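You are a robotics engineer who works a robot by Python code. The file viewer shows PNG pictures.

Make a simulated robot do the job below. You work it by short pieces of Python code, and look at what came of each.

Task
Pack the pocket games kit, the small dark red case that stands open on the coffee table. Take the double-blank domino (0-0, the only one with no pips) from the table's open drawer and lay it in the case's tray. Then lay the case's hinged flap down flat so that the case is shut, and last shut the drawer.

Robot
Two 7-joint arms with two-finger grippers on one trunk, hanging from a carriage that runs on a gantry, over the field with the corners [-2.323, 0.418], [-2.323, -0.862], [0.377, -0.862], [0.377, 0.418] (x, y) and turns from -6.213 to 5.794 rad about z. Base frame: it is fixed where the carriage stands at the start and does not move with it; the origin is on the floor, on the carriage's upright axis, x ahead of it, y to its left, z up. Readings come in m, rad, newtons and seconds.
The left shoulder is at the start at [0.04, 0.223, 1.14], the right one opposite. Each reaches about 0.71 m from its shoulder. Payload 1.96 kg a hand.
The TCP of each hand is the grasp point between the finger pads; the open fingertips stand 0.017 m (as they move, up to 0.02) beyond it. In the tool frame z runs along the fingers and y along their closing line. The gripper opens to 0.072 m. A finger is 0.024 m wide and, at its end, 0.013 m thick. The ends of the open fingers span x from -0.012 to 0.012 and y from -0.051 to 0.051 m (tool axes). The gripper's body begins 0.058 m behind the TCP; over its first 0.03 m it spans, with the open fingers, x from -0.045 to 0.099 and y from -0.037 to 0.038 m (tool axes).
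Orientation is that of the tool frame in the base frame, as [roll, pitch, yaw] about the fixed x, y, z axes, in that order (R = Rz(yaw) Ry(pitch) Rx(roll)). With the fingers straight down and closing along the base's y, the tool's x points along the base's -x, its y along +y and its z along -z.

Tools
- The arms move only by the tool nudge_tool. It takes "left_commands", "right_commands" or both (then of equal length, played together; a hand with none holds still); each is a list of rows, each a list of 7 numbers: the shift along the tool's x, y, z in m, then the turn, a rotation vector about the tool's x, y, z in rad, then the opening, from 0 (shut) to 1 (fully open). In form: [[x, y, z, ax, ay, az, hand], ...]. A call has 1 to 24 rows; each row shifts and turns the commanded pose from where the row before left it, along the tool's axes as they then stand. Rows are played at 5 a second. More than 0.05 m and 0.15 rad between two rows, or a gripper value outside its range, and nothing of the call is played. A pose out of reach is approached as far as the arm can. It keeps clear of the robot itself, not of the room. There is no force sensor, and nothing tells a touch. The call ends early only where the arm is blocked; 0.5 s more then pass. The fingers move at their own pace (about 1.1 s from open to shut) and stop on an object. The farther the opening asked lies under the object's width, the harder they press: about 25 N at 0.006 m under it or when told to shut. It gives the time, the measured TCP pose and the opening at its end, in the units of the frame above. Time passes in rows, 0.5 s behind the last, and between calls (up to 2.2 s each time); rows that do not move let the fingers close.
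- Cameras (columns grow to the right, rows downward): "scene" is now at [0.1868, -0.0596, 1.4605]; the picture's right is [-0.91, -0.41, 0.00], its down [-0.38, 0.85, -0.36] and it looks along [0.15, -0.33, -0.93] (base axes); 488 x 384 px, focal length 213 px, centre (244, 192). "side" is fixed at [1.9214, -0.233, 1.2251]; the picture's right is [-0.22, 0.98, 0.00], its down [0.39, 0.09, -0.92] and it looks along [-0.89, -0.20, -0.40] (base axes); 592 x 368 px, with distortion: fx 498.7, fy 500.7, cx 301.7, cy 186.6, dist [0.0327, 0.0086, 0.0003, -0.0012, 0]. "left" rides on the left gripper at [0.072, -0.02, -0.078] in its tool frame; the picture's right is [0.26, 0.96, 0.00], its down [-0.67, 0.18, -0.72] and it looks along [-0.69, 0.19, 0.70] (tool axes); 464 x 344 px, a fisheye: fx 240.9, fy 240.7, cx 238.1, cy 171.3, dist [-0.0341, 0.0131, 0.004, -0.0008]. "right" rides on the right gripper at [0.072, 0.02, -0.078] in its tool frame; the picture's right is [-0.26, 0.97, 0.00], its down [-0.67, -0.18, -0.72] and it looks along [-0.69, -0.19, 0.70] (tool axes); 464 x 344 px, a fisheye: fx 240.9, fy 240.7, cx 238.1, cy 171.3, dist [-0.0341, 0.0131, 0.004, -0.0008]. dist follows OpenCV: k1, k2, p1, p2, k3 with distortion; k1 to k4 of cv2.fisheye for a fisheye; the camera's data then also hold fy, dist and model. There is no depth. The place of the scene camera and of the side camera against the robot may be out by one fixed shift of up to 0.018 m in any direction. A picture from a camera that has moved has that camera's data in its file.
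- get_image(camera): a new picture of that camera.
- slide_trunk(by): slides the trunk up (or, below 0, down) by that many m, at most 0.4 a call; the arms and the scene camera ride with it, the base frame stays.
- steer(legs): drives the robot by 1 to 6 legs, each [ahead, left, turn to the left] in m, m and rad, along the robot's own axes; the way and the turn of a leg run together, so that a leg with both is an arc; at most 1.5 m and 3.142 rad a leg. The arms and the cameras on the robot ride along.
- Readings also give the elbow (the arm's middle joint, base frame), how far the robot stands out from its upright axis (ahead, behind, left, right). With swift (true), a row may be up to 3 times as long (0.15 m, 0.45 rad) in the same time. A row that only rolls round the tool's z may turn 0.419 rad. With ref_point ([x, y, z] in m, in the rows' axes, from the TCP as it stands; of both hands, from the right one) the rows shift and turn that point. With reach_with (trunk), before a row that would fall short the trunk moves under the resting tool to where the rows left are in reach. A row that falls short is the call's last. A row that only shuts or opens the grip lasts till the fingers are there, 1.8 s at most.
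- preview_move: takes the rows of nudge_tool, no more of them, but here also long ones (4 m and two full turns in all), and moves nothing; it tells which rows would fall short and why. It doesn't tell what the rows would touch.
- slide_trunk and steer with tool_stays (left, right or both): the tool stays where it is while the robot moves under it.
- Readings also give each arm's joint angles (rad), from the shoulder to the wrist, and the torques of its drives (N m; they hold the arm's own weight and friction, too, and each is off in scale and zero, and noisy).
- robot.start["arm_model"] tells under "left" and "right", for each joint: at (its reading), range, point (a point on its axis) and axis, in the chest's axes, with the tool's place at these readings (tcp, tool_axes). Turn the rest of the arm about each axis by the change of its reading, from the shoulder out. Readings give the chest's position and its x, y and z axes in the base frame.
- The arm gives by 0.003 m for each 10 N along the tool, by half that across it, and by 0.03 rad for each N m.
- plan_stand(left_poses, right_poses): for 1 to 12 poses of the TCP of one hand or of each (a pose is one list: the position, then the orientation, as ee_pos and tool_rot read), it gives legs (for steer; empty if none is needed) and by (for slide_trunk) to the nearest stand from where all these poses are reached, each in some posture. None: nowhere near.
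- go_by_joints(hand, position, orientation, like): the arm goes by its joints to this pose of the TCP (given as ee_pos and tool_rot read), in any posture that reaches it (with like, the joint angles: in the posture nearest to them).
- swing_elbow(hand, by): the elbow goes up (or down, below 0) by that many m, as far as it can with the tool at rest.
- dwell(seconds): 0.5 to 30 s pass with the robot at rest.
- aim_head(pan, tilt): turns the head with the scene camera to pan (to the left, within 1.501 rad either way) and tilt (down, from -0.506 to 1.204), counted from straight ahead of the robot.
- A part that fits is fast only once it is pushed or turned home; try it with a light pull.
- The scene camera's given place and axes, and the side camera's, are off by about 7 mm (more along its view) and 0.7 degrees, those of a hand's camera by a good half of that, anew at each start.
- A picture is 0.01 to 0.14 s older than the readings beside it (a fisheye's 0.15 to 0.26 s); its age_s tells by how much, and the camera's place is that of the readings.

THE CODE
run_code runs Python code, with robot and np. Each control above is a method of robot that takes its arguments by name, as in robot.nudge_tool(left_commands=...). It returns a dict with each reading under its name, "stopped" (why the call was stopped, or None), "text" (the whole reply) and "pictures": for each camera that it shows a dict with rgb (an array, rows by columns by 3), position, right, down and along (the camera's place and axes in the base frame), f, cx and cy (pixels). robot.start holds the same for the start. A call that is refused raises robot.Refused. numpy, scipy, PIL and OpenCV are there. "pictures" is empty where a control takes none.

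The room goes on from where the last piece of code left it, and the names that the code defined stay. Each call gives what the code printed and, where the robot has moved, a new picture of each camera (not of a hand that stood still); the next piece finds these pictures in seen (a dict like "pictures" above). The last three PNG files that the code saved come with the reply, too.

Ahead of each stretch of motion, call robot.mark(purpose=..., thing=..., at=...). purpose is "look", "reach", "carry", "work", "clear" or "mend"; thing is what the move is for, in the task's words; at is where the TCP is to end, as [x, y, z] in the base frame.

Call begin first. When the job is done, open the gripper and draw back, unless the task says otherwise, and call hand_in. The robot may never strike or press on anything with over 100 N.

Request:
begin()

```text
The code runs in /workdir/runs/start0.
time_s: 0.0
left_ee_pos: [0.3097, -0.0317, 0.9989]
left_tool_rot: [-3.141, -0.002, 3.141]
left_gripper_width: 0.0722
left_joint angles: [2.45, -0.154, 1.021, 1.78, 0.691, -0.714, 0.445]
left_joint torques: [10.58, 5.07, 2.5, -4.39, -0.18, -0.03, 0.05]
left_elbow: [0.2125, 0.1611, 1.3258]
right_ee_pos: [0.1959, -0.2425, 0.5796]
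right_tool_rot: [3.141, 0.0, 3.141]
right_gripper_width: 0.0722
right_joint angles: [1.189, 0.108, 0.038, 1.567, -0.005, 0.377, -0.117]
right_joint torques: [10.39, 2.07, -0.96, 1.06, -0.06, -0.06, 0.01]
right_elbow: [0.2678, -0.2508, 1.0126]
trunk travel left (down, up): [-0.463, 0.377]
robot x, y, heading: [0.0058, -0.0001, -0.001]
stands out: [0.357, 0.094, 0.281, 0.298]
chest position: [0.0015, -0.0004, 1.1402]
chest axes: [[1.0, 0.0, 0.0], [0.0, 1.0, 0.0], [0.0, 0.0, 1.0]]
head pan, tilt: [-1.148, 1.201]
at 0 s; pictures: scene, right, left, side
```

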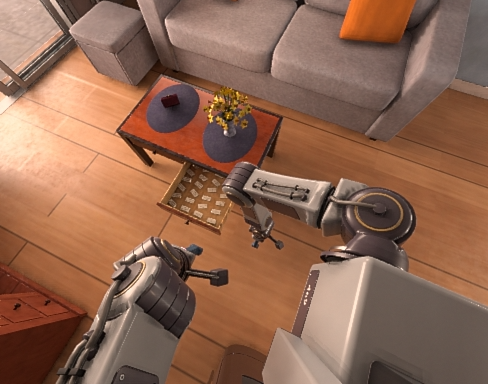

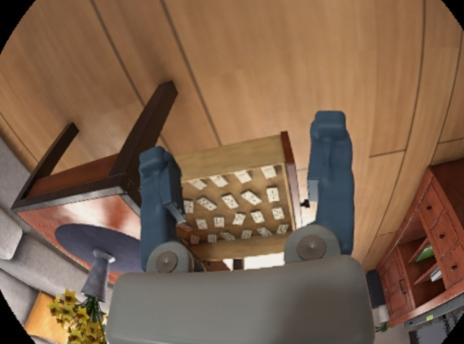

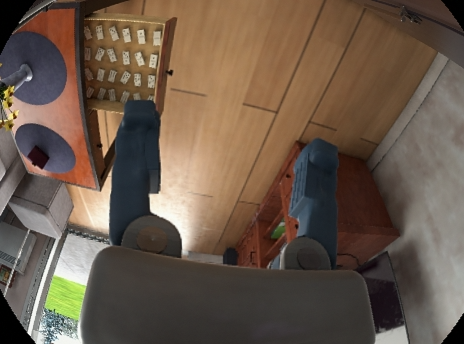

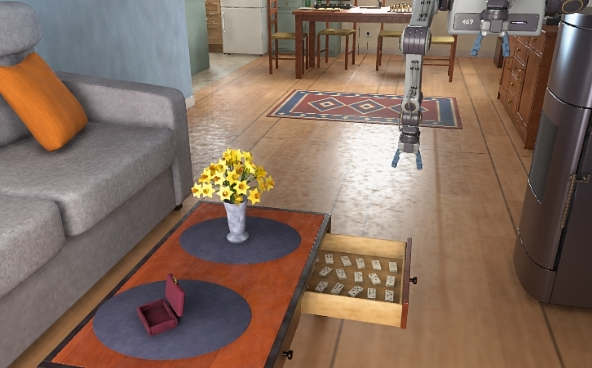

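```python
import numpy as np, cv2, os
from PIL import Image
S=robot.start
print(S.keys())
for k,p in S['pictures'].items():
    print(k,{a:(b if a!='rgb' else b.shape) for a,b in p.items()})
print(S['arm_model'])
def crop(p,box,sc,name):
    im=Image.fromarray(p['rgb']).crop(box)
    im=im.resize((im.width*sc,im.height*sc),Image.BICUBIC); im.save(name)
crop(S['pictures']['side'],(100,200,440,368),4,'a.png')
crop(S['pictures']['scene'],(110,60,290,240),6,'b.png')
crop(S['pictures']['right'],(160,120,330,270),6,'c.png')
print(os.listdir('.'))
```

```text
dict_keys(['stopped', 'text', 'time_s', 'left_ee_pos', 'left_tool_rot', 'left_gripper_width', 'left_joint angles', 'left_joint torques', 'left_elbow', 'right_ee_pos', 'right_tool_rot', 'right_gripper_width', 'right_joint angles', 'right_joint torques', 'right_elbow', 'trunk travel left (down, up)', 'robot x, y, heading', 'stands out', 'chest position', 'chest axes', 'head pan, tilt', 'pictures', 'arm_model'])
scene {'position': array([ 0.1868, -0.0596,  1.4605]), 'right': array([-0.9118, -0.4106,  0.    ]), 'down': array([-0.3827,  0.8499, -0.3624]), 'along': array([ 0.1488, -0.3304, -0.932 ]), 'f': 212.6, 'cx': 244.0, 'cy': 192.0, 'age_s': 0.123, 'rgb': (384, 488, 3)}
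right {'position': array([ 0.1238, -0.2213,  0.6585]), 'right': array([2.617e-01, 9.652e-01, 2.000e-04]), 'down': array([ 0.6745, -0.183 ,  0.7152]), 'along': array([ 0.6904, -0.1871, -0.6989]), 'f': 240.9, 'cx': 238.1, 'cy': 171.3, 'fy': 240.7, 'dist': array([-0.0341,  0.0131,  0.004 , -0.0008]), 'model': 'fisheye', 'age_s': 0.243, 'rgb': (344, 464, 3)}
left {'position': array([ 0.2399, -0.0498,  1.0788]), 'right': array([-2.594e-01,  9.657e-01, -4.000e-04]), 'down': array([0.6753, 0.1817, 0.7148]), 'along': array([ 0.6904,  0.1852, -0.6993]), 'f': 240.9, 'cx': 238.1, 'cy': 171.3, 'fy': 240.7, 'dist': array([-0.0341,  0.0131,  0.004 , -0.0008]), 'model': 'fisheye', 'age_s': 0.254, 'rgb': (344, 464, 3)}
side {'position': array([ 1.9214, -0.233 ,  1.2251]), 'right': array([-0.2194,  0.9756,  0.    ]), 'down': array([ 0.3921,  0.0881, -0.9157]), 'along': array([-0.8934, -0.2009, -0.4019]), 'f': 498.7, 'cx': 301.7, 'cy': 186.6, 'fy': 500.7, 'dist': array([ 0.0327,  0.0086,  0.0003, -0.0012,  0.    ]), 'model': 'radial', 'age_s': 0.121, 'rgb': (368, 592, 3)}
{'left': {'at': [2.45044, -0.15359, 1.02067, 1.78058, 0.6908, -0.71349, 0.44436], 'range': [[-1.15192, 2.96706], [-0.40143, 2.56563], [-2.56563, 2.56563], [0.03491, 2.51327], [-1.46608, 1.46608], [-2.00713, 2.00713], [-3.00197, 3.00197]], 'point': [[0.04, 0.1579, 0.0], [0.04, 0.2227, 0.0], [0.0892, 0.2107, 0.0596], [0.213, 0.1594, 0.1864], [0.269, -0.0112, 0.0857], [0.31, -0.0307, 0.0332], [0.31, -0.0307, -0.0218]], 'axis': [[0.0, -1.0, 0.0], [-0.7705, 0.0, 0.6374], [-0.6299, 0.1529, -0.7615], [0.7078, 0.5166, -0.4817], [0.6826, -0.325, 0.6545], [-0.4299, -0.9029, 0.0], [0.0, 0.0, 1.0]], 'slides': [False, False, False, False, False, False, False], 'tcp': [0.31, -0.0307, -0.1398], 'tool_axes': [[-1.0, -0.0001, 0.0], [-0.0001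, 1.0, 0.0], [0.0, 0.0, -1.0]]}, 'right': {'at': [1.18805, 0.10891, 0.0384, 1.56696, -0.00559, 0.37647, -0.11746], 'range': [[-1.15192, 2.96706], [-0.40143, 2.56563], [-2.56563, 2.56563], [0.03491, 2.51327], [-1.46608, 1.46608], [-2.00713, 2.00713], [-3.00197, 3.00197]], 'point': [[0.04, -0.1579, 0.0], [0.04, -0.2227, 0.0], [0.1121, -0.2312, -0.029], [0.27, -0.25, -0.1225], [0.2211, -0.2453, -0.3224], [0.1957, -0.2423, -0.387], [0.1957, -0.2423, -0.442]], 'axis': [[0.0, -1.0, 0.0], [-0.3736, 0.0, -0.9276], [0.9221, -0.1087, -0.3713], [0.1151, 0.9933, -0.005], [-0.9235, 0.1089, 0.3677], [-0.1172, -0.9931, -0.0002], [0.0, 0.0002, -1.0]], 'slides': [False, False, False, False, False, False, False], 'tcp': [0.1957, -0.2423, -0.56], 'tool_axes': [[-1.0, -0.0001, 0.0], [-0.0001, 1.0, 0.0002], [0.0, 0.0002, -1.0]]}}
['now.json', '.link', '.new', 'a.png', '.mark', 'c.png', '.shown', 'printed.txt', 'pics', 'b.png']
at 0 s; pictures: a.png, b.png, c.png
```

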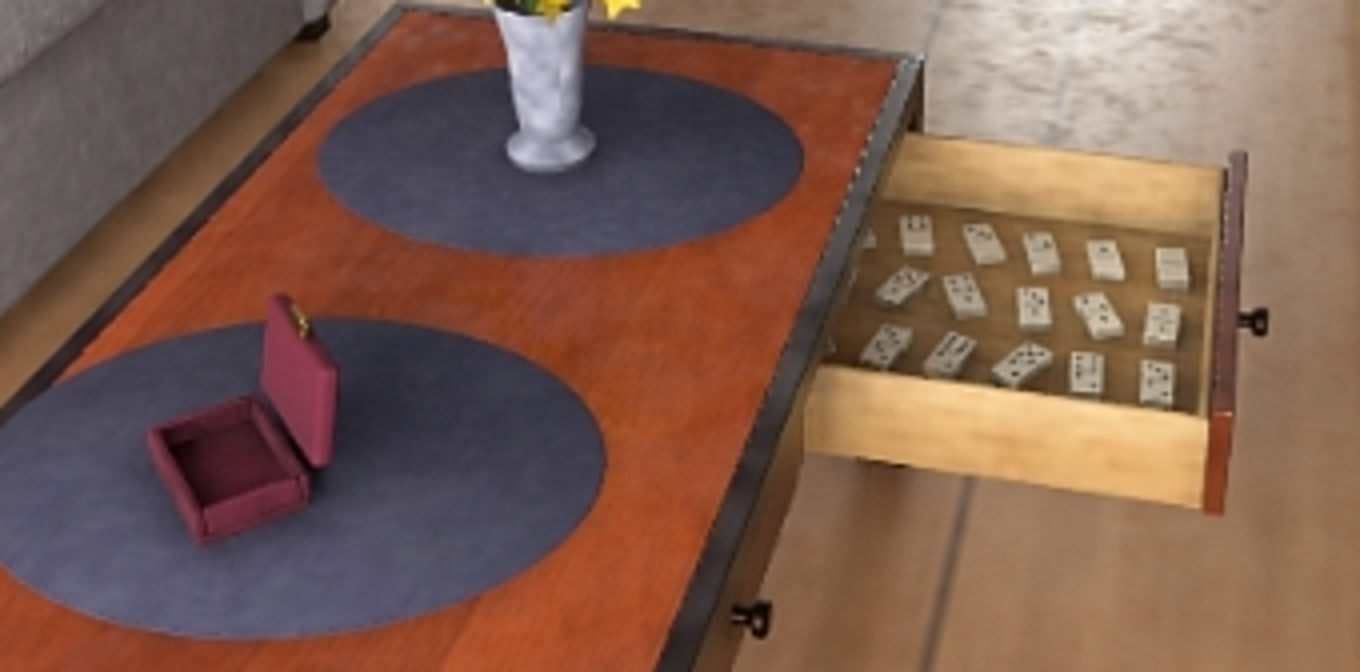

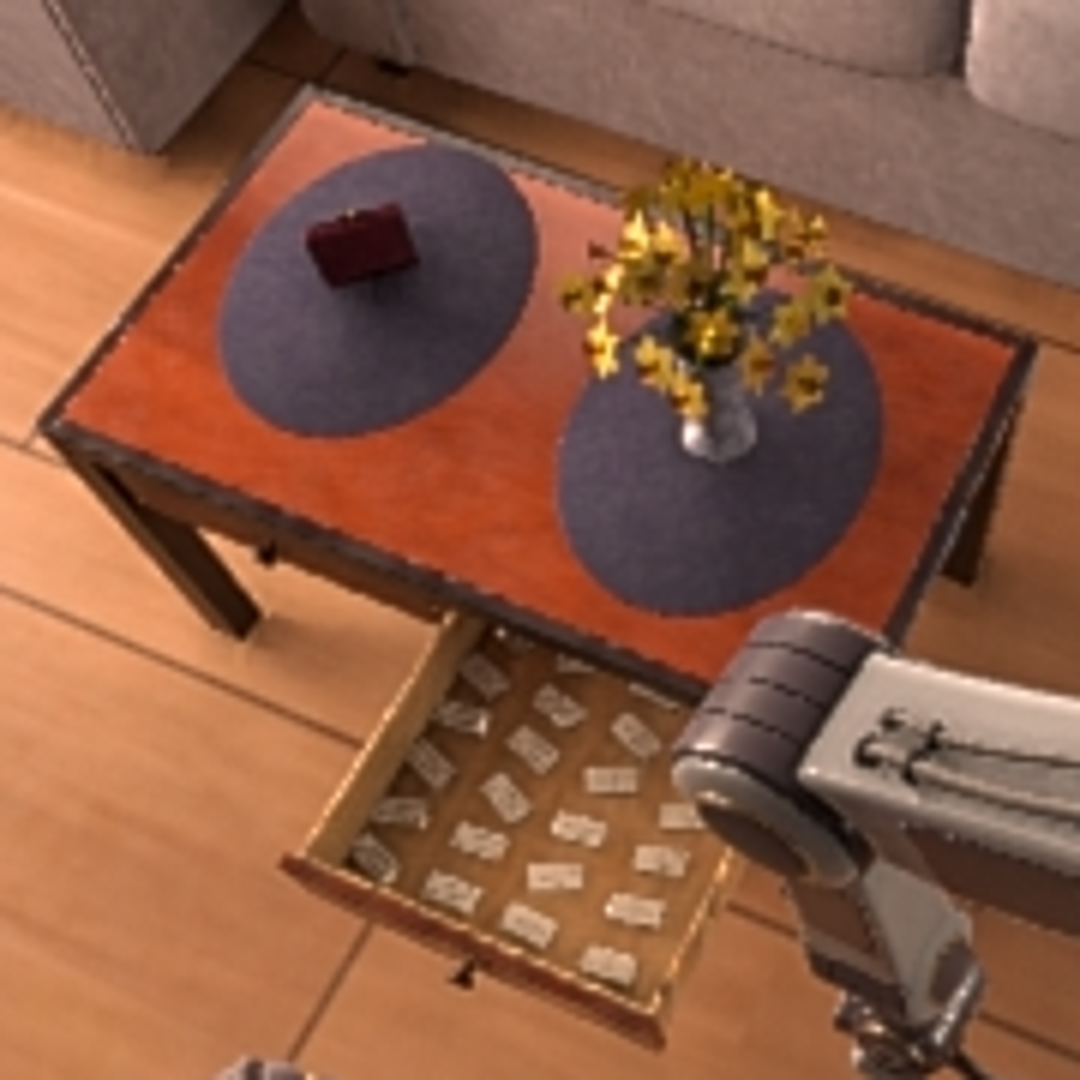

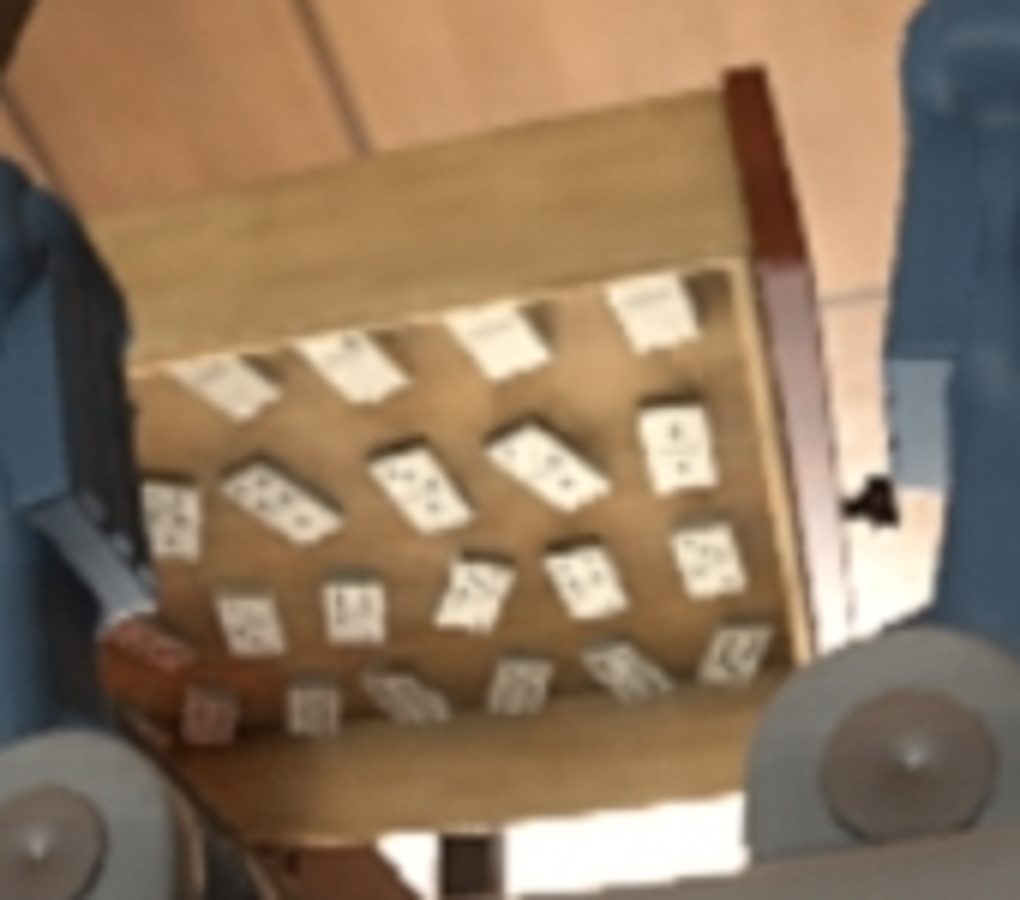

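```python
from scipy.spatial.transform import Rotation as Rot
from scipy.optimize import least_squares
def KD(p):
    K=np.array([[p['f'],0,p['cx']],[0,p.get('fy',p['f']),p['cy']],[0,0,1.]])
    return K,np.array(p.get('dist',np.zeros(5)),float)
def Rc(p): return np.array([p['right'],p['down'],p['along']]).T
def ray(p,uv):
    K,D=KD(p); a=np.array(uv,float).reshape(1,1,2)
    if p.get('model')=='fisheye':
        x=(uv[0]-K[0,2])/K[0,0]; y=(uv[1]-K[1,2])/K[1,1]; td=np.hypot(x,y); t=td
        for _ in range(20): t=td/(1+D[0]*t**2+D[1]*t**4+D[2]*t**6+D[3]*t**8)
        d=np.array([np.sin(t)*x/td,np.sin(t)*y/td,np.cos(t)])
    else:
        n=cv2.undistortPoints(a,K,D)[0,0]; d=np.array([n[0],n[1],1.])
    d=Rc(p)@d; return d/np.linalg.norm(d)
def proj(p,X):
    X=np.atleast_2d(np.array(X,float)); K,D=KD(p); c=(X-p['position'])@Rc(p)
    if p.get('model')=='fisheye':
        r=np.hypot(c[:,0],c[:,1]); t=np.arctan2(r,c[:,2]); td=t*(1+D[0]*t**2+D[1]*t**4+D[2]*t**6+D[3]*t**8)
        return np.c_[K[0,0]*td*c[:,0]/r+K[0,2],K[1,1]*td*c[:,1]/r+K[1,2]]
    return cv2.projectPoints(c,np.zeros(3),np.zeros(3),K,D)[0][:,0]
def onz(p,uv,z):
    d=ray(p,uv); return p['position']+d*(z-p['position'][2])/d[2]
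def tri(*obs):
    A=np.zeros((3,3));b=np.zeros(3)
    for p,uv in obs:
        d=ray(p,uv);M=np.eye(3)-np.outer(d,d);A+=M;b+=M@p['position']
    X=np.linalg.solve(A,b)
    return X,[np.round(proj(p,X)[0]-uv,1) for p,uv in obs]
def uc(box,sc,x,y): return np.array([box[0]+(x+.5)/sc-.5,box[1]+(y+.5)/sc-.5])
np.set_printoptions(precision=4,suppress=True)
P0=S['pictures']
sd=lambda x,y:(P0['side'],uc((100,200),4,x,y))
sc_=lambda x,y:(P0['scene'],uc((110,60),6,x,y))
rt=lambda x,y:(P0['right'],uc((160,120),6,x,y))
print('knob',tri(sd(1260,321),sc_(462,980),rt(882,502)))
print('knob2',tri(sd(757,618),sc_(265,555)))
print('corner domino',tri(sd(1171,264),sc_(608,963),rt(648,298)))
print('table corner -x,+y .. ', tri(sd(397,6),sc_(1038,342)))
print('vase',tri(sd(550,150),sc_(719,437)))
print('front top +x', tri(sd(1233,412),sc_(280,863)))
print('front top -x', tri(sd(1248,151),rt(805,258)))
print('latch', tri(sd(298,317),sc_(347,215)))
print('flap top +x', tri(sd(337,370),sc_(305,233)))
print('flap top -x', tri(sd(280,293),sc_(399,203)))
crop(P0['left'],(70,5,190,115),8,'a.png')
crop(P0['side'],(300,225,430,335),8,'b.png')
crop(P0['side'],(125,265,205,345),12,'c.png')
```

```text
knob (array([ 0.5753, -0.1765,  0.3406]), [array([ 0.3, -0.1]), array([ 0.3, -1.5]), array([ 2.7, -1.6])])
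knob2 (array([ 0.9756, -0.4739,  0.3403]), [array([1.7, 0.8]), array([ 0.3, -0.7])])
corner domino (array([ 0.4693, -0.2477,  0.3155]), [array([ 0.5, -0.1]), array([ 0.3, -1.4]), array([ 2.6, -1.6])])
table corner -x,+y ..  (array([ 0.3422, -0.9835,  0.4146]), [array([0.7, 0.6]), array([ 0.2, -0.6])])
vase (array([ 0.5863, -0.7424,  0.4225]), [array([1.6, 1.1]), array([ 0.3, -1. ])])
front top +x (array([ 0.7575, -0.1933,  0.3841]), [array([1.2, 0.3]), array([ 0.3, -0.5])])
front top -x (array([ 0.3953, -0.199 ,  0.388 ]), [array([-1.4, -0.1]), array([ 2.9, -0.4])])
latch (array([ 0.9838, -0.7595,  0.5242]), [array([1.6, 1.2]), array([ 0.2, -0.9])])
flap top +x (array([ 1.014 , -0.7247,  0.5151]), [array([0.1, 0.1]), array([ 0. , -0.1])])
flap top -x (array([ 0.9495, -0.7929,  0.5175]), [array([0.2, 0.2]), array([ 0. , -0.1])])
at 0 s; pictures: a.png, b.png, c.png
```

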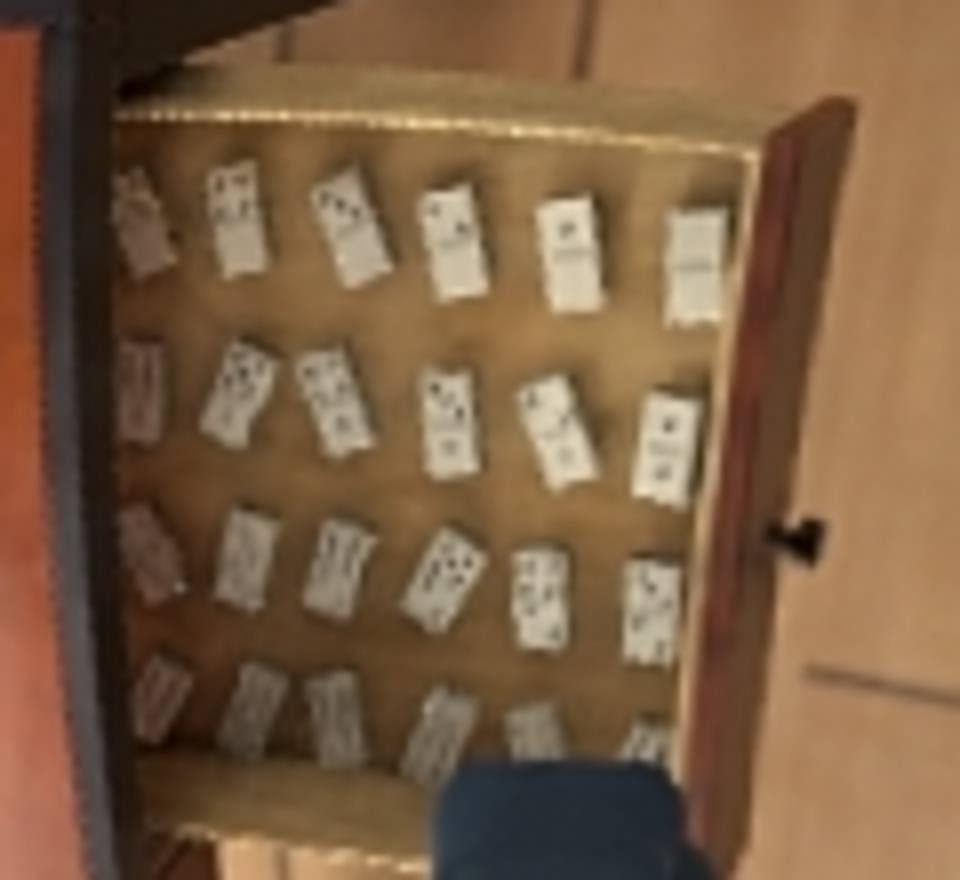

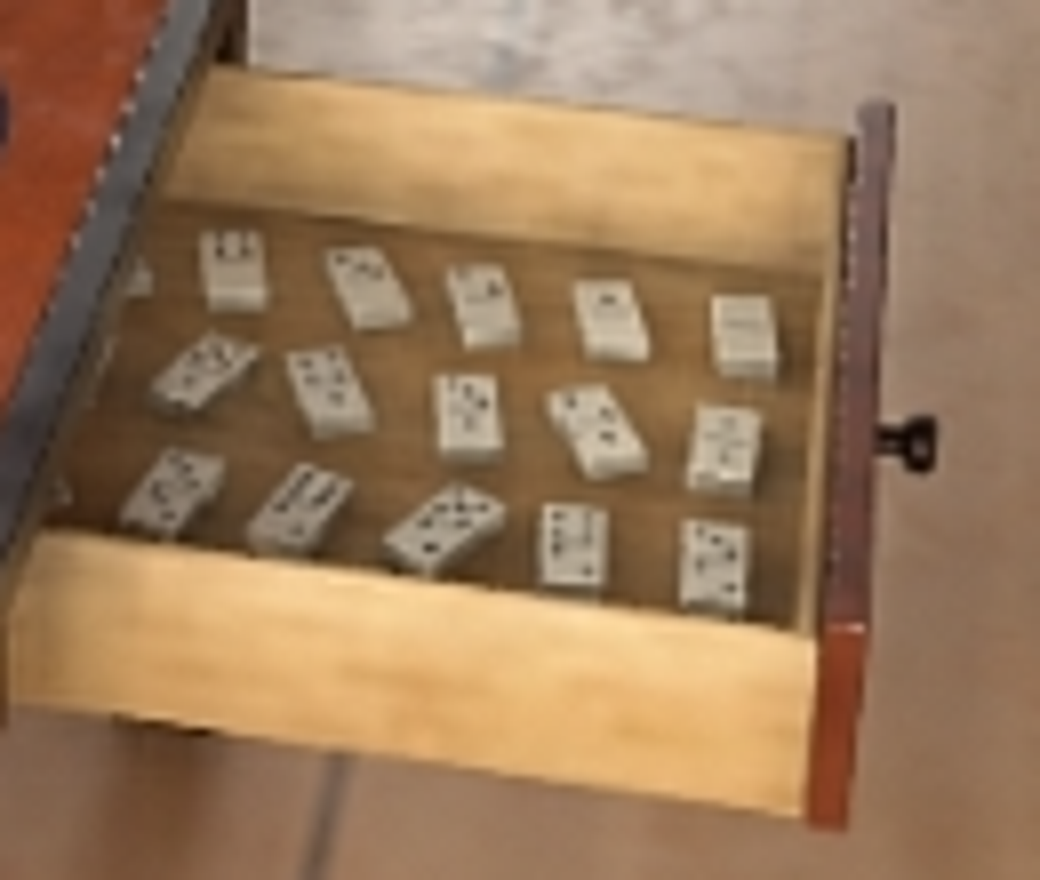

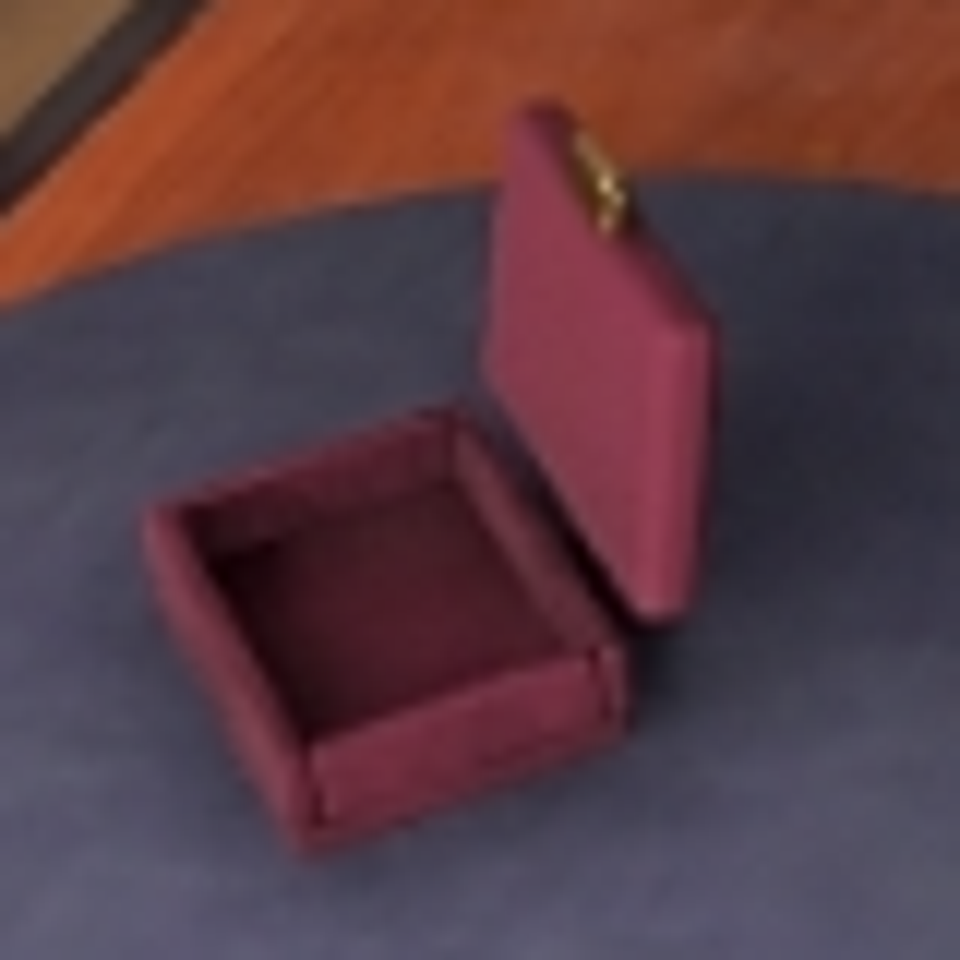

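```python
lf=lambda x,y:(P0['left'],uc((70,5),8,x,y))
s2=lambda x,y:(P0['side'],uc((300,225),8,x,y))
s3=lambda x,y:(P0['side'],uc((125,265),12,x,y))
print('domino',tri(lf(696,265),s2(743,322),sc_(608,963),rt(648,298)))
print('domino hand cams',tri(lf(696,265),rt(648,298)))
print('domino l+s',tri(lf(696,265),s2(743,322)))
print('1-1',tri(lf(667,449),s2(727,440),rt(677,448),sc_(530,925)))
print('knob',tri(lf(812,540),s2(922,442),rt(882,502),sc_(462,980)))
z=0.315
for n,o in dict(a=lf(668,208),b=lf(727,208),c=lf(720,324),d=lf(666,324),n1=lf(570,254),n2=lf(667,449)).items(): print(n,onz(*o,z))
print('wall corner',tri(lf(753,157),rt(735,265),s2(845,135)))
for n,o in dict(w1=lf(753,157),w2=lf(130,115),w3=lf(680,760)).items(): print(n,onz(*o,0.375))
print('case')
for n,o in dict(b1=s3(305,858),b2=s3(628,722)).items(): print(n,onz(*o,0.42))
for zz in (0.44,0.445):
  for n,o in dict(t1=s3(300,762),t2=s3(625,640),t3=s3(455,402),t4=s3(143,512)).items(): print(n,onz(*o,zz))
crop(P0['side'],(380,0,592,180),5,'a.png')
crop(P0['side'],(170,135,300,255),8,'b.png')
crop(P0['left'],(0,20,120,200),6,'c.png')
```

```text
domino (array([ 0.4673, -0.2504,  0.3188]), [array([2.7, 0.6]), array([-0.3, -0.5]), array([ 0.8, -1.8]), array([ 1.3, -0.9])])
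domino hand cams (array([ 0.4636, -0.2552,  0.3257]), [array([ 0.8, -0.1]), array([-1.1,  0.7])])
domino l+s (array([ 0.467 , -0.2545,  0.3183]), [array([1.5, 0.3]), array([-1.5, -0.6])])
1-1 (array([ 0.5515, -0.2531,  0.3167]), [array([2.8, 0.2]), array([-0.7, -0.7]), array([ 1.5, -1. ]), array([ 0.6, -1.9])])
knob (array([ 0.5741, -0.1794,  0.3417]), [array([2.8, 0.6]), array([-0.8, -0.7]), array([ 1.5, -1.2]), array([ 0.7, -1.9])])
a [ 0.4441 -0.276   0.315 ]
b [ 0.4411 -0.2511  0.315 ]
c [ 0.4924 -0.247   0.315 ]
d [ 0.4955 -0.2704  0.315 ]
n1 [ 0.469  -0.3164  0.315 ]
n2 [ 0.5528 -0.2636  0.315 ]
wall corner (array([ 0.404 , -0.2215,  0.3767]), [array([2.1, 0.4]), array([ 0.5, -0.1]), array([-2.1, -0.7])])
w1 [ 0.4038 -0.2284  0.375 ]
w2 [ 0.4021 -0.4975  0.375 ]
w3 [ 0.671  -0.2289  0.375 ]
case
b1 [ 1.0712 -0.7943  0.42  ]
b2 [ 1.0199 -0.7501  0.42  ]
t1 [ 1.067  -0.7951  0.44  ]
t2 [ 1.019  -0.7491  0.44  ]
t3 [ 0.9532 -0.8202  0.44  ]
t4 [ 1.0018 -0.8661  0.44  ]
t1 [ 1.0724 -0.7915  0.445 ]
t2 [ 1.0248 -0.7458  0.445 ]
t3 [ 0.9594 -0.8165  0.445 ]
t4 [ 1.0076 -0.8621  0.445 ]
at 0 s; pictures: a.png, b.png, c.png
```

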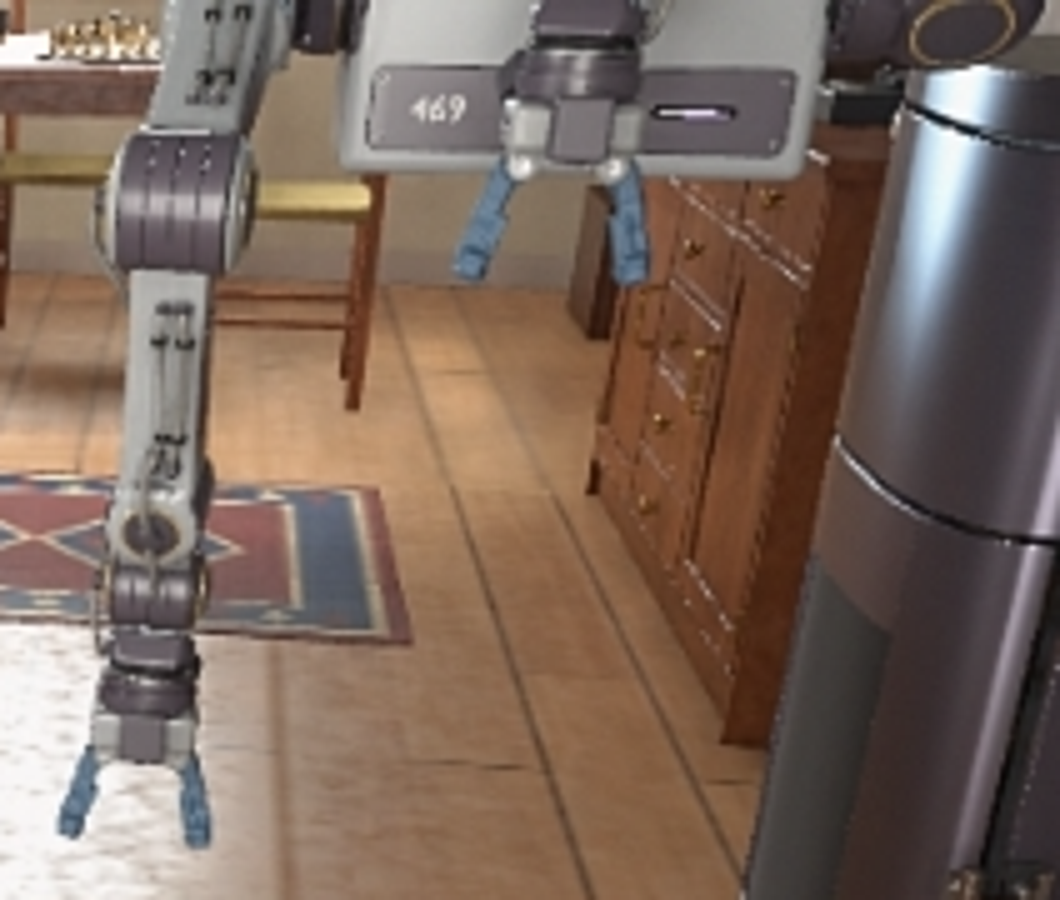

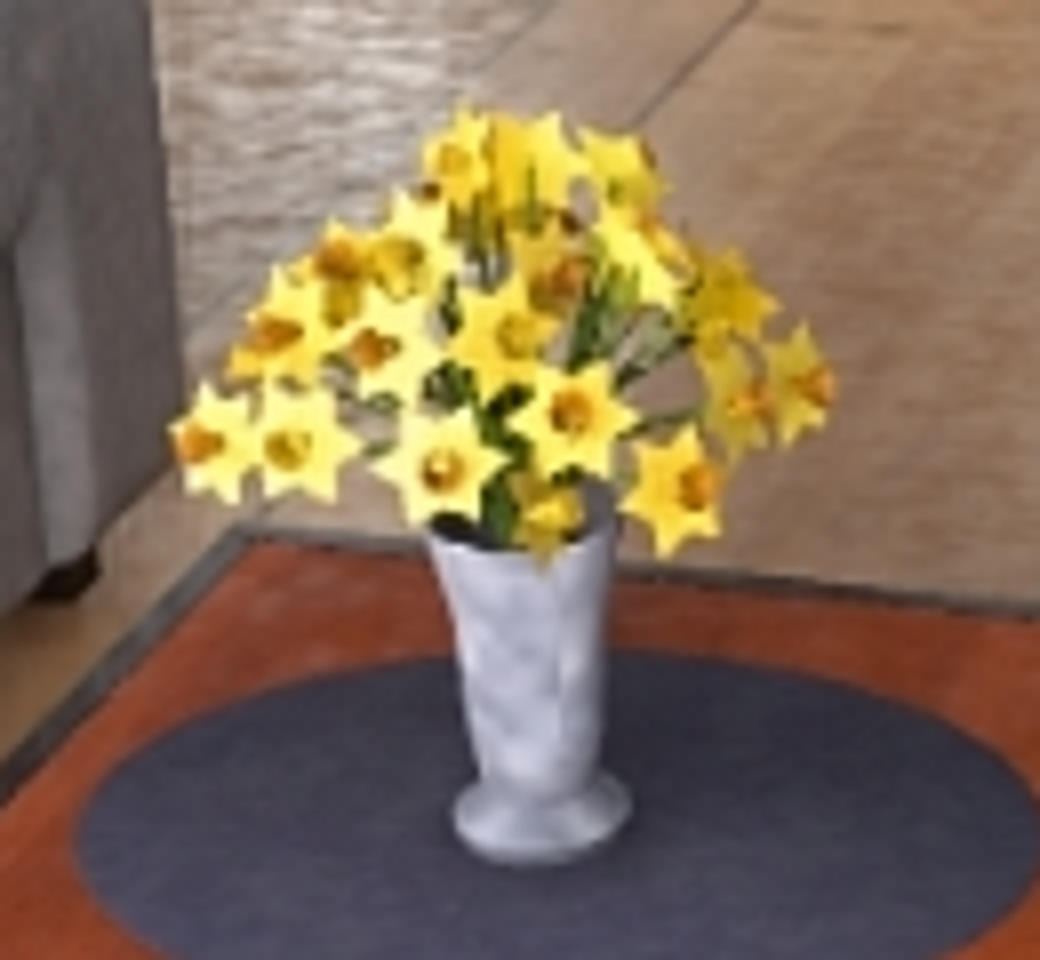

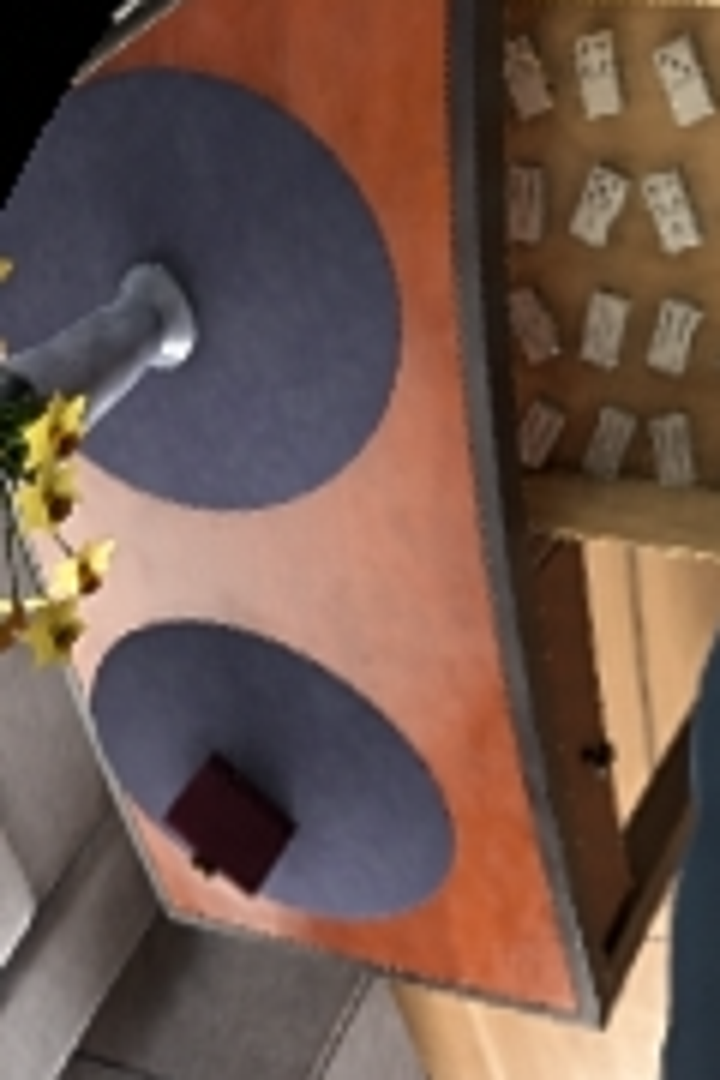

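```python
def onplane(p,uv,ax,v):
    d=ray(p,uv); return p['position']+d*(v-p['position'][ax])/d[ax]
p=P0['side']
print('trunk bottom',onplane(p,(449,35),0,0.06),onplane(p,(541,35),0,0.06))
for uv in [(170+470/8,135+105/8),(170+835/8,135+380/8),(170+170/8,135+440/8),(170+780/8,135+300/8)]: print('flower',onplane(p,uv,0,0.586))
print('table edge',onz(p,(330,214),0.42),onz(p,(272,367),0.42),onz(*sc_(40,425),0.42),onz(*sc_(308,88),0.42))
for nm in ('left','right'):
    print(nm, proj(P0[nm],S[nm+'_ee_pos']), proj(P0['side'],S[nm+'_ee_pos']), proj(P0['scene'],S[nm+'_ee_pos']))
crop(P0['right'],(120,95,380,295),4,'a.png')
crop(P0['left'],(95,90,355,290),4,'b.png')
crop(P0['scene'],(150,200,300,310),7,'c.png')
```

```text
trunk bottom [ 0.06   -0.1302  1.0071] [0.06   0.1619 1.0127]
flower [ 0.586  -0.7576  0.7283]
flower [ 0.586  -0.618   0.6297]
flower [ 0.586  -0.8923  0.5781]
flower [ 0.586  -0.6388  0.6604]
table edge [ 0.3461 -0.4836  0.42  ] [ 1.1057 -0.4833  0.42  ] [ 1.2028 -0.4746  0.42  ] [ 1.2071 -0.9712  0.42  ]
left [[236.7675 156.3353]] [[486.7573  49.0176]] [[184.2216 261.6739]]
right [[234.5413 162.6434]] [[403.9239 162.6109]] [[260.0877 230.6071]]
at 0 s; pictures: a.png, b.png, c.png
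```

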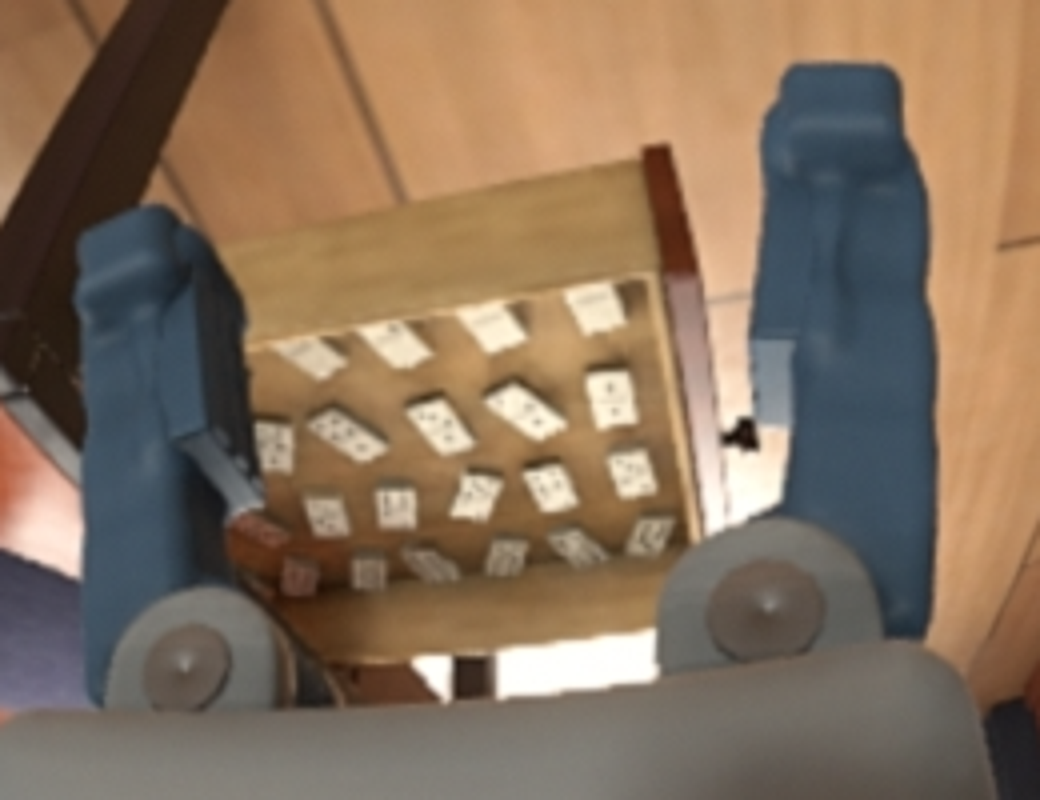

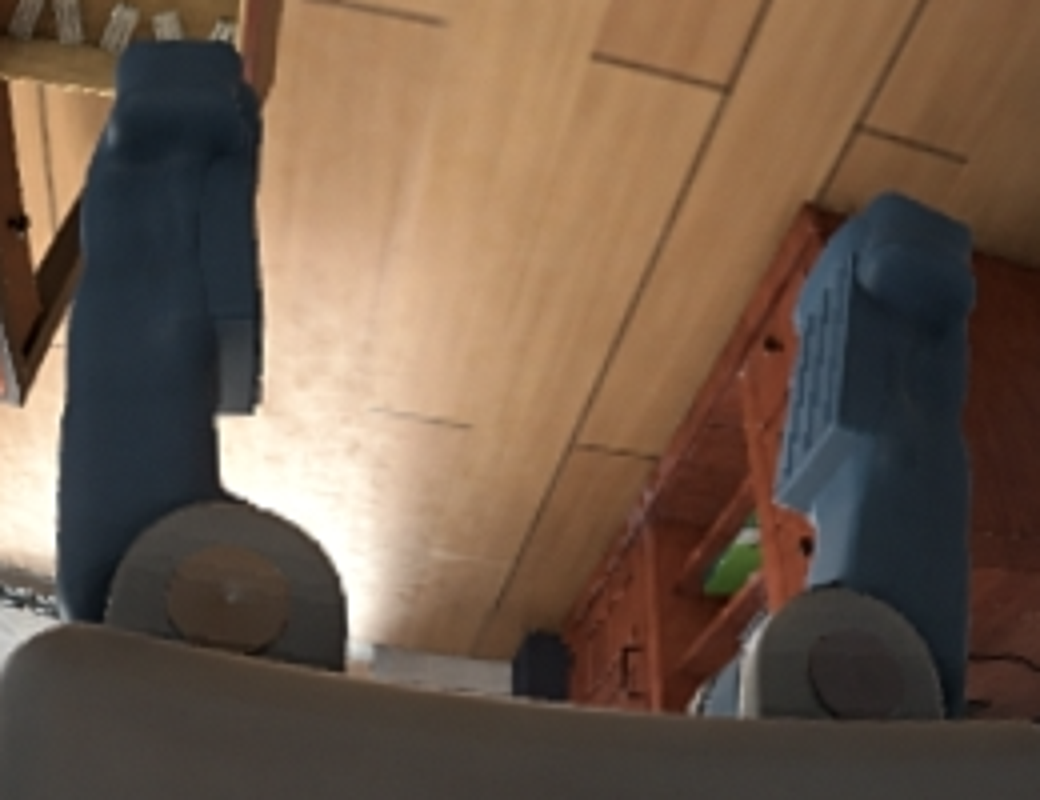

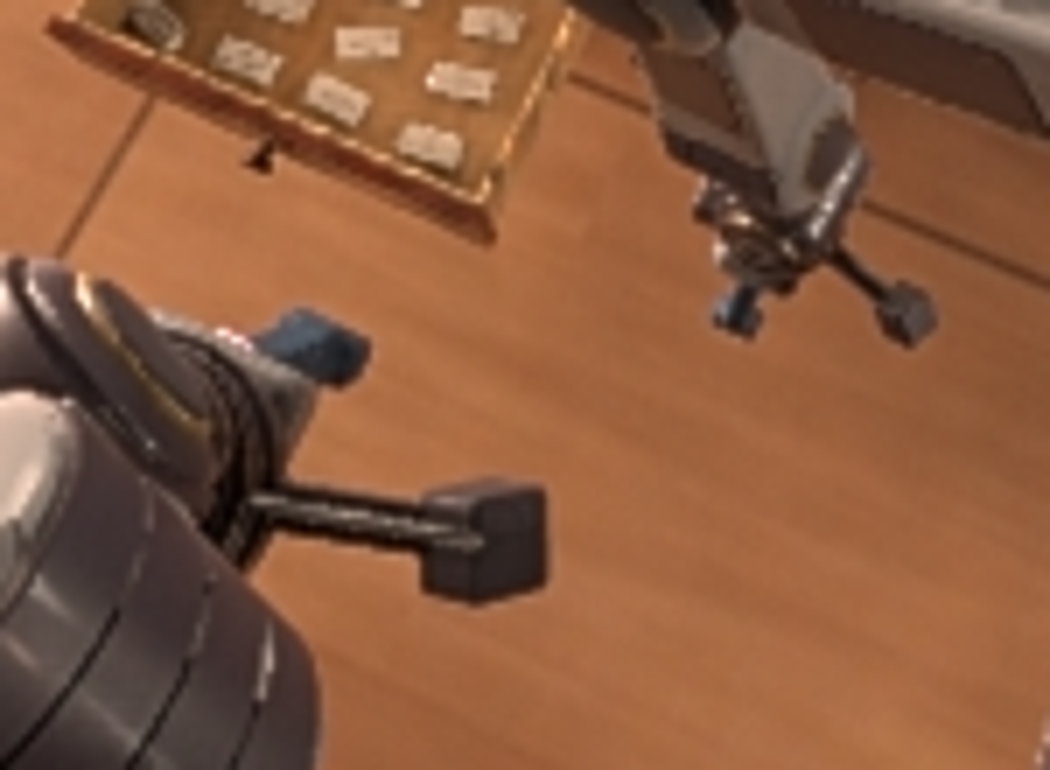

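```python
def Rt(rpy): return Rot.from_euler('xyz',rpy).as_matrix()
def intool(p,pos,rpy):
    R=Rt(rpy); q=dict(p); q['position']=R.T@(p['position']-np.array(pos))
    for k in ('right','down','along'): q[k]=R.T@p[k]
    return q
TL=intool(P0['left'],S['left_ee_pos'],S['left_tool_rot']); TR=intool(P0['right'],S['right_ee_pos'],S['right_tool_rot'])
print(TL['position'],TL['along'],TR['position'],TR['along'])
r=lambda x,y:(TR,uc((120,95),4,x,y)); l=lambda x,y:(TL,uc((95,90),4,x,y))
print('-y pad rear +x',tri(r(210,430),l(252,320)))
print('-y pad rear -x',tri(r(262,503),l(255,412)))
print('+y pad rear +x',tri(r(757,340),l(838,428)))
print('+y pad rear -x',tri(r(757,425),l(778,500)))
print('pivot',tri(r(185,665),l(232,595)),tri(r(768,605),l(855,675)))
print('pad front',onplane(*l(852,255),0,0.012),onplane(*r(195,280),0,0.012))
print('tip',tri(r(160,205),l(232,45)),tri(r(85,232),l(122,48)))
print('tip',tri(r(790,66),l(890,195)),tri(r(893,68),l(968,228)))
for o in [r(935,350),r(930,620),r(925,200),r(900,100),l(62,600),l(60,450),l(82,230),l(105,135)]: print(onplane(*o,0,0.010))

AM=S['arm_model']
def fk(h,q,full=False):
    m=AM[h]; R=np.eye(3); t=np.zeros(3); pts=[]
    for i in range(7):
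        a=np.array(m['axis'][i]); a=a/np.linalg.norm(a); p=np.array(m['point'][i])
        pts.append(R@p+t)
        Ri=Rot.from_rotvec(a*(q[i]-m['at'][i])).as_matrix()
        t=t+R@(p-Ri@p); R=R@Ri
    P=R@np.array(m['tcp'])+t; RR=R@np.array(m['tool_axes']).T
    return (P,RR,np.array(pts)) if full else (P,RR)
for h in ('left','right'):
    print(fk(h,np.zeros(7),True))
```

```text
[ 0.0699 -0.0182 -0.0797] [-0.6917  0.186   0.6978] [ 0.0721  0.0212 -0.0789] [-0.6905 -0.1871  0.6988]
-y pad rear +x (array([-0.0066, -0.033 , -0.0111]), [array([-0.2, -0.8]), array([-0.1,  0.9])])
-y pad rear -x (array([-0.0202, -0.0321, -0.0129]), [array([-0.2, -0.9]), array([-0.1,  1. ])])
+y pad rear +x (array([-0.0001,  0.0303, -0.0173]), [array([-0.2, -0.7]), array([-0.1,  0.6])])
+y pad rear -x (array([-0.0148,  0.0298, -0.0169]), [array([-0.1, -0.4]), array([-0. ,  0.4])])
pivot (array([-0.0023, -0.0276, -0.0445]), [array([0. , 0.4]), array([ 0.1, -0.5])]) (array([ 0.0014,  0.0261, -0.0467]), [array([0.2, 1.1]), array([ 0.1, -0.9])])
pad front [ 0.012   0.0292 -0.0021] [ 0.012  -0.0265 -0.006 ]
tip (array([ 0.0014, -0.0465,  0.0277]), [array([-0.8, -1.9]), array([-0.2,  2.3])]) (array([-0.0032, -0.064 ,  0.0312]), [array([-0.2, -0.7]), array([-0.1,  0.8])])
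tip (array([0.0065, 0.0431, 0.0194]), [array([-0.4, -1.4]), array([-0.2,  1.3])]) (array([0.0059, 0.0557, 0.0168]), [array([-0.7, -2.2]), array([-0.2,  2. ])])
[ 0.01    0.0435 -0.031 ]
[ 0.01    0.0365 -0.054 ]
[ 0.01    0.0488 -0.0132]
[0.01   0.0519 0.003 ]
[ 0.01   -0.0376 -0.0539]
[ 0.01   -0.0415 -0.0421]
[ 0.01   -0.0482 -0.0187]
[ 0.01   -0.0514 -0.0046]
(array([ 0.04  ,  0.2228, -0.707 ]), array([[-1.    , -0.0001,  0.    ],
       [-0.0001,  1.    ,  0.    ],
       [-0.    ,  0.    , -1.    ]]), array([[ 0.04  ,  0.1579,  0.    ],
       [ 0.04  ,  0.2227,  0.    ],
       [ 0.0401,  0.2227, -0.0782],
       [ 0.0123,  0.2227, -0.2606],
       [ 0.0401,  0.2227, -0.4646],
       [ 0.04  ,  0.2228, -0.534 ],
       [ 0.04  ,  0.2228, -0.589 ]]))
(array([ 0.04  , -0.2228, -0.707 ]), array([[-1.    , -0.0001,  0.    ],
       [-0.0001,  1.    , -0.    ],
       [-0.    , -0.    , -1.    ]]), array([[ 0.04  , -0.1579,  0.    ],
       [ 0.04  , -0.2227,  0.    ],
       [ 0.04  , -0.2227, -0.0782],
       [ 0.0122, -0.2227, -0.2605],
       [ 0.0401, -0.2227, -0.4645],
       [ 0.04  , -0.2227, -0.534 ],
       [ 0.04  , -0.2227, -0.589 ]]))
at 0 s; pictures: none, as the robot has not moved
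```

```python
def Rz(a): return Rot.from_euler('z',a).as_matrix()
def tool(yaw_deg,tilt_deg=0):
    # tool +x points to yaw; tilt>0: top of the hand leans toward tool +x
    a=np.radians(yaw_deg); x=np.array([np.cos(a),np.sin(a),0]); z=np.array([0,0,-1.]); y=np.cross(z,x)
    t=np.radians(tilt_deg); z2=z*np.cos(t)-x*np.sin(t); x2=np.cross(y,z2)
    return np.c_[x2,y,z2]
def rpy(R): return Rot.from_matrix(R).as_euler('xyz')
def pose(P,R): return [float(v) for v in list(P)+list(rpy(R))]
def ik(h,P,R,stand,q0):
    c=np.array([stand[0],stand[1],stand[3]]); Rb=Rz(stand[2]); Pl=Rb.T@(np.array(P)-c); Rl=Rb.T@R
    rg=np.array(AM[h]['range']); q0=np.clip(q0,rg[:,0]+.03,rg[:,1]-.03)
    def f(q):
        p,r=fk(h,q); return np.r_[p-Pl,0.2*Rot.from_matrix(Rl.T@r).as_rotvec(),0.002*(q-q0)]
    s=least_squares(f,q0,bounds=(rg[:,0]+.02,rg[:,1]-.02))
    p,r,pts=fk(h,s.x,True)
    return s.x,np.linalg.norm(s.fun[:6]),pts@Rb.T+c
qr=np.array(S['right_joint angles'])
Pp=np.array([1.012,-0.809,0.445])
for tl in (0,10):
  print('tilt',tl,robot.plan_stand(right_poses=[pose(Pp,tool(-43.4,tl)),pose(Pp+[0,0,0.11],tool(-43.4,tl))])['text'])
for st in [(0.375,-0.8,70,0.89),(0.375,-0.7,60,0.88),(0.375,-0.7,70,0.88),(0.375,-0.62,55,0.86),(0.375,-0.55,50,0.84),(0.375,-0.86,70,0.9)]:
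    for tl in (0,10):
        q,e,pts=ik('right',Pp,tool(-43.4,tl),(st[0],st[1],np.radians(st[2]),st[3]),np.array([0.8,1.0,-0.7,0.7,0,-0.8,0]))
        print(st,tl,q.round(2),round(e,4),pts[1],pts[3],round(np.linalg.norm(pts[5]-pts[1]),3))
p=P0['side']
print('stove',onz(p,(514,270),0),onz(p,(540,302),0),onz(p,(590,308),0))
print('sideboard',onz(p,(527,148),0),onz(p,(498,98),0))
print('sofa',onz(p,(180,208),0),onz(P0['scene'],(373,139),0),onz(P0['scene'],(175,71),0))
```

```text
tilt 0 legs: [[0.375, -0.6, 0.0], [0.0, 0.0, 1.047]]
by: -0.3
tilt 10 legs: [[0.375, -0.825, 0.0], [0.0, 0.0, 1.047]]
by: -0.3
(0.375, -0.8, 70, 0.89) 0 [ 1.03  0.81 -0.76  0.62 -1.05 -0.09 -1.19] 0.0001 [ 0.598  -0.8386  0.89  ] [ 0.8324 -0.7836  0.7867] 0.496
(0.375, -0.8, 70, 0.89) 10 [ 0.82  1.07  0.21  0.43 -0.81 -0.71 -1.65] 0.0003 [ 0.598  -0.8386  0.89  ] [ 0.8365 -0.8444  0.7819] 0.515
(0.375, -0.7, 60, 0.88) 0 [ 0.97  0.84 -0.84  0.43 -1.11 -0.07 -1.19] 0.0001 [ 0.5879 -0.7767  0.88  ] [ 0.8282 -0.7766  0.7755] 0.5
(0.375, -0.7, 60, 0.88) 10 [ 0.86  1.08  0.32  0.4  -0.68 -0.85 -1.91] 0.0003 [ 0.5879 -0.7767  0.88  ] [ 0.8239 -0.818   0.7741] 0.521
(0.375, -0.7, 70, 0.88) 0 [ 0.81  0.99 -0.66  0.55 -1.12  0.01 -1.32] 0.0001 [ 0.598  -0.7386  0.88  ] [ 0.8386 -0.7433  0.7764] 0.495
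(0.375, -0.7, 70, 0.88) 10 [ 0.49  1.25  0.68  0.49 -0.71 -0.8  -1.98] 0.0004 [ 0.598  -0.7386  0.88  ] [ 0.8346 -0.7962  0.7833] 0.517
(0.375, -0.62, 55, 0.86) 0 [ 0.9   1.01 -0.48  0.26 -1.09 -0.36 -1.41] 0.0001 [ 0.5804 -0.715   0.86  ] [ 0.8152 -0.7771  0.7619] 0.504
(0.375, -0.62, 55, 0.86) 10 [ 0.84  1.14  0.49  0.38 -0.51 -1.   -2.2 ] 0.0004 [ 0.5804 -0.715   0.86  ] [ 0.8121 -0.7868  0.761 ] 0.527
(0.375, -0.55, 50, 0.84) 0 [ 1.    1.1  -0.12  0.36 -0.86 -0.7  -1.86] 0.0002 [ 0.5713 -0.6625  0.84  ] [ 0.8028 -0.751   0.755 ] 0.514
(0.375, -0.55, 50, 0.84) 10 [ 0.8   1.12  0.76  0.23 -0.08 -1.18 -2.69] 0.0031 [ 0.5713 -0.6625  0.84  ] [ 0.7956 -0.7464  0.7336] 0.537
(0.375, -0.86, 70, 0.9) 0 [ 0.91  0.83 -0.53  0.26 -0.99 -0.34 -1.02] 0.0 [ 0.598  -0.8986  0.9   ] [ 0.8273 -0.8594  0.7796] 0.509
(0.375, -0.86, 70, 0.9) 10 [ 0.86  0.97  0.35  0.37 -0.6  -0.82 -1.72] 0.0003 [ 0.598  -0.8986  0.9   ] [ 0.8294 -0.8761  0.7793] 0.525
stove [-0.1183  0.2688  0.    ] [0.1012 0.3318 0.    ] [0.0969 0.5119 0.    ]
sideboard [-1.8537  0.6191  0.    ] [-3.4154  0.611   0.    ]
sofa [-0.3662 -1.4403  0.    ] [-0.3495 -1.4329  0.    ] [ 1.5201 -1.4298  0.    ]
at 0 s; pictures: scene, side
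```

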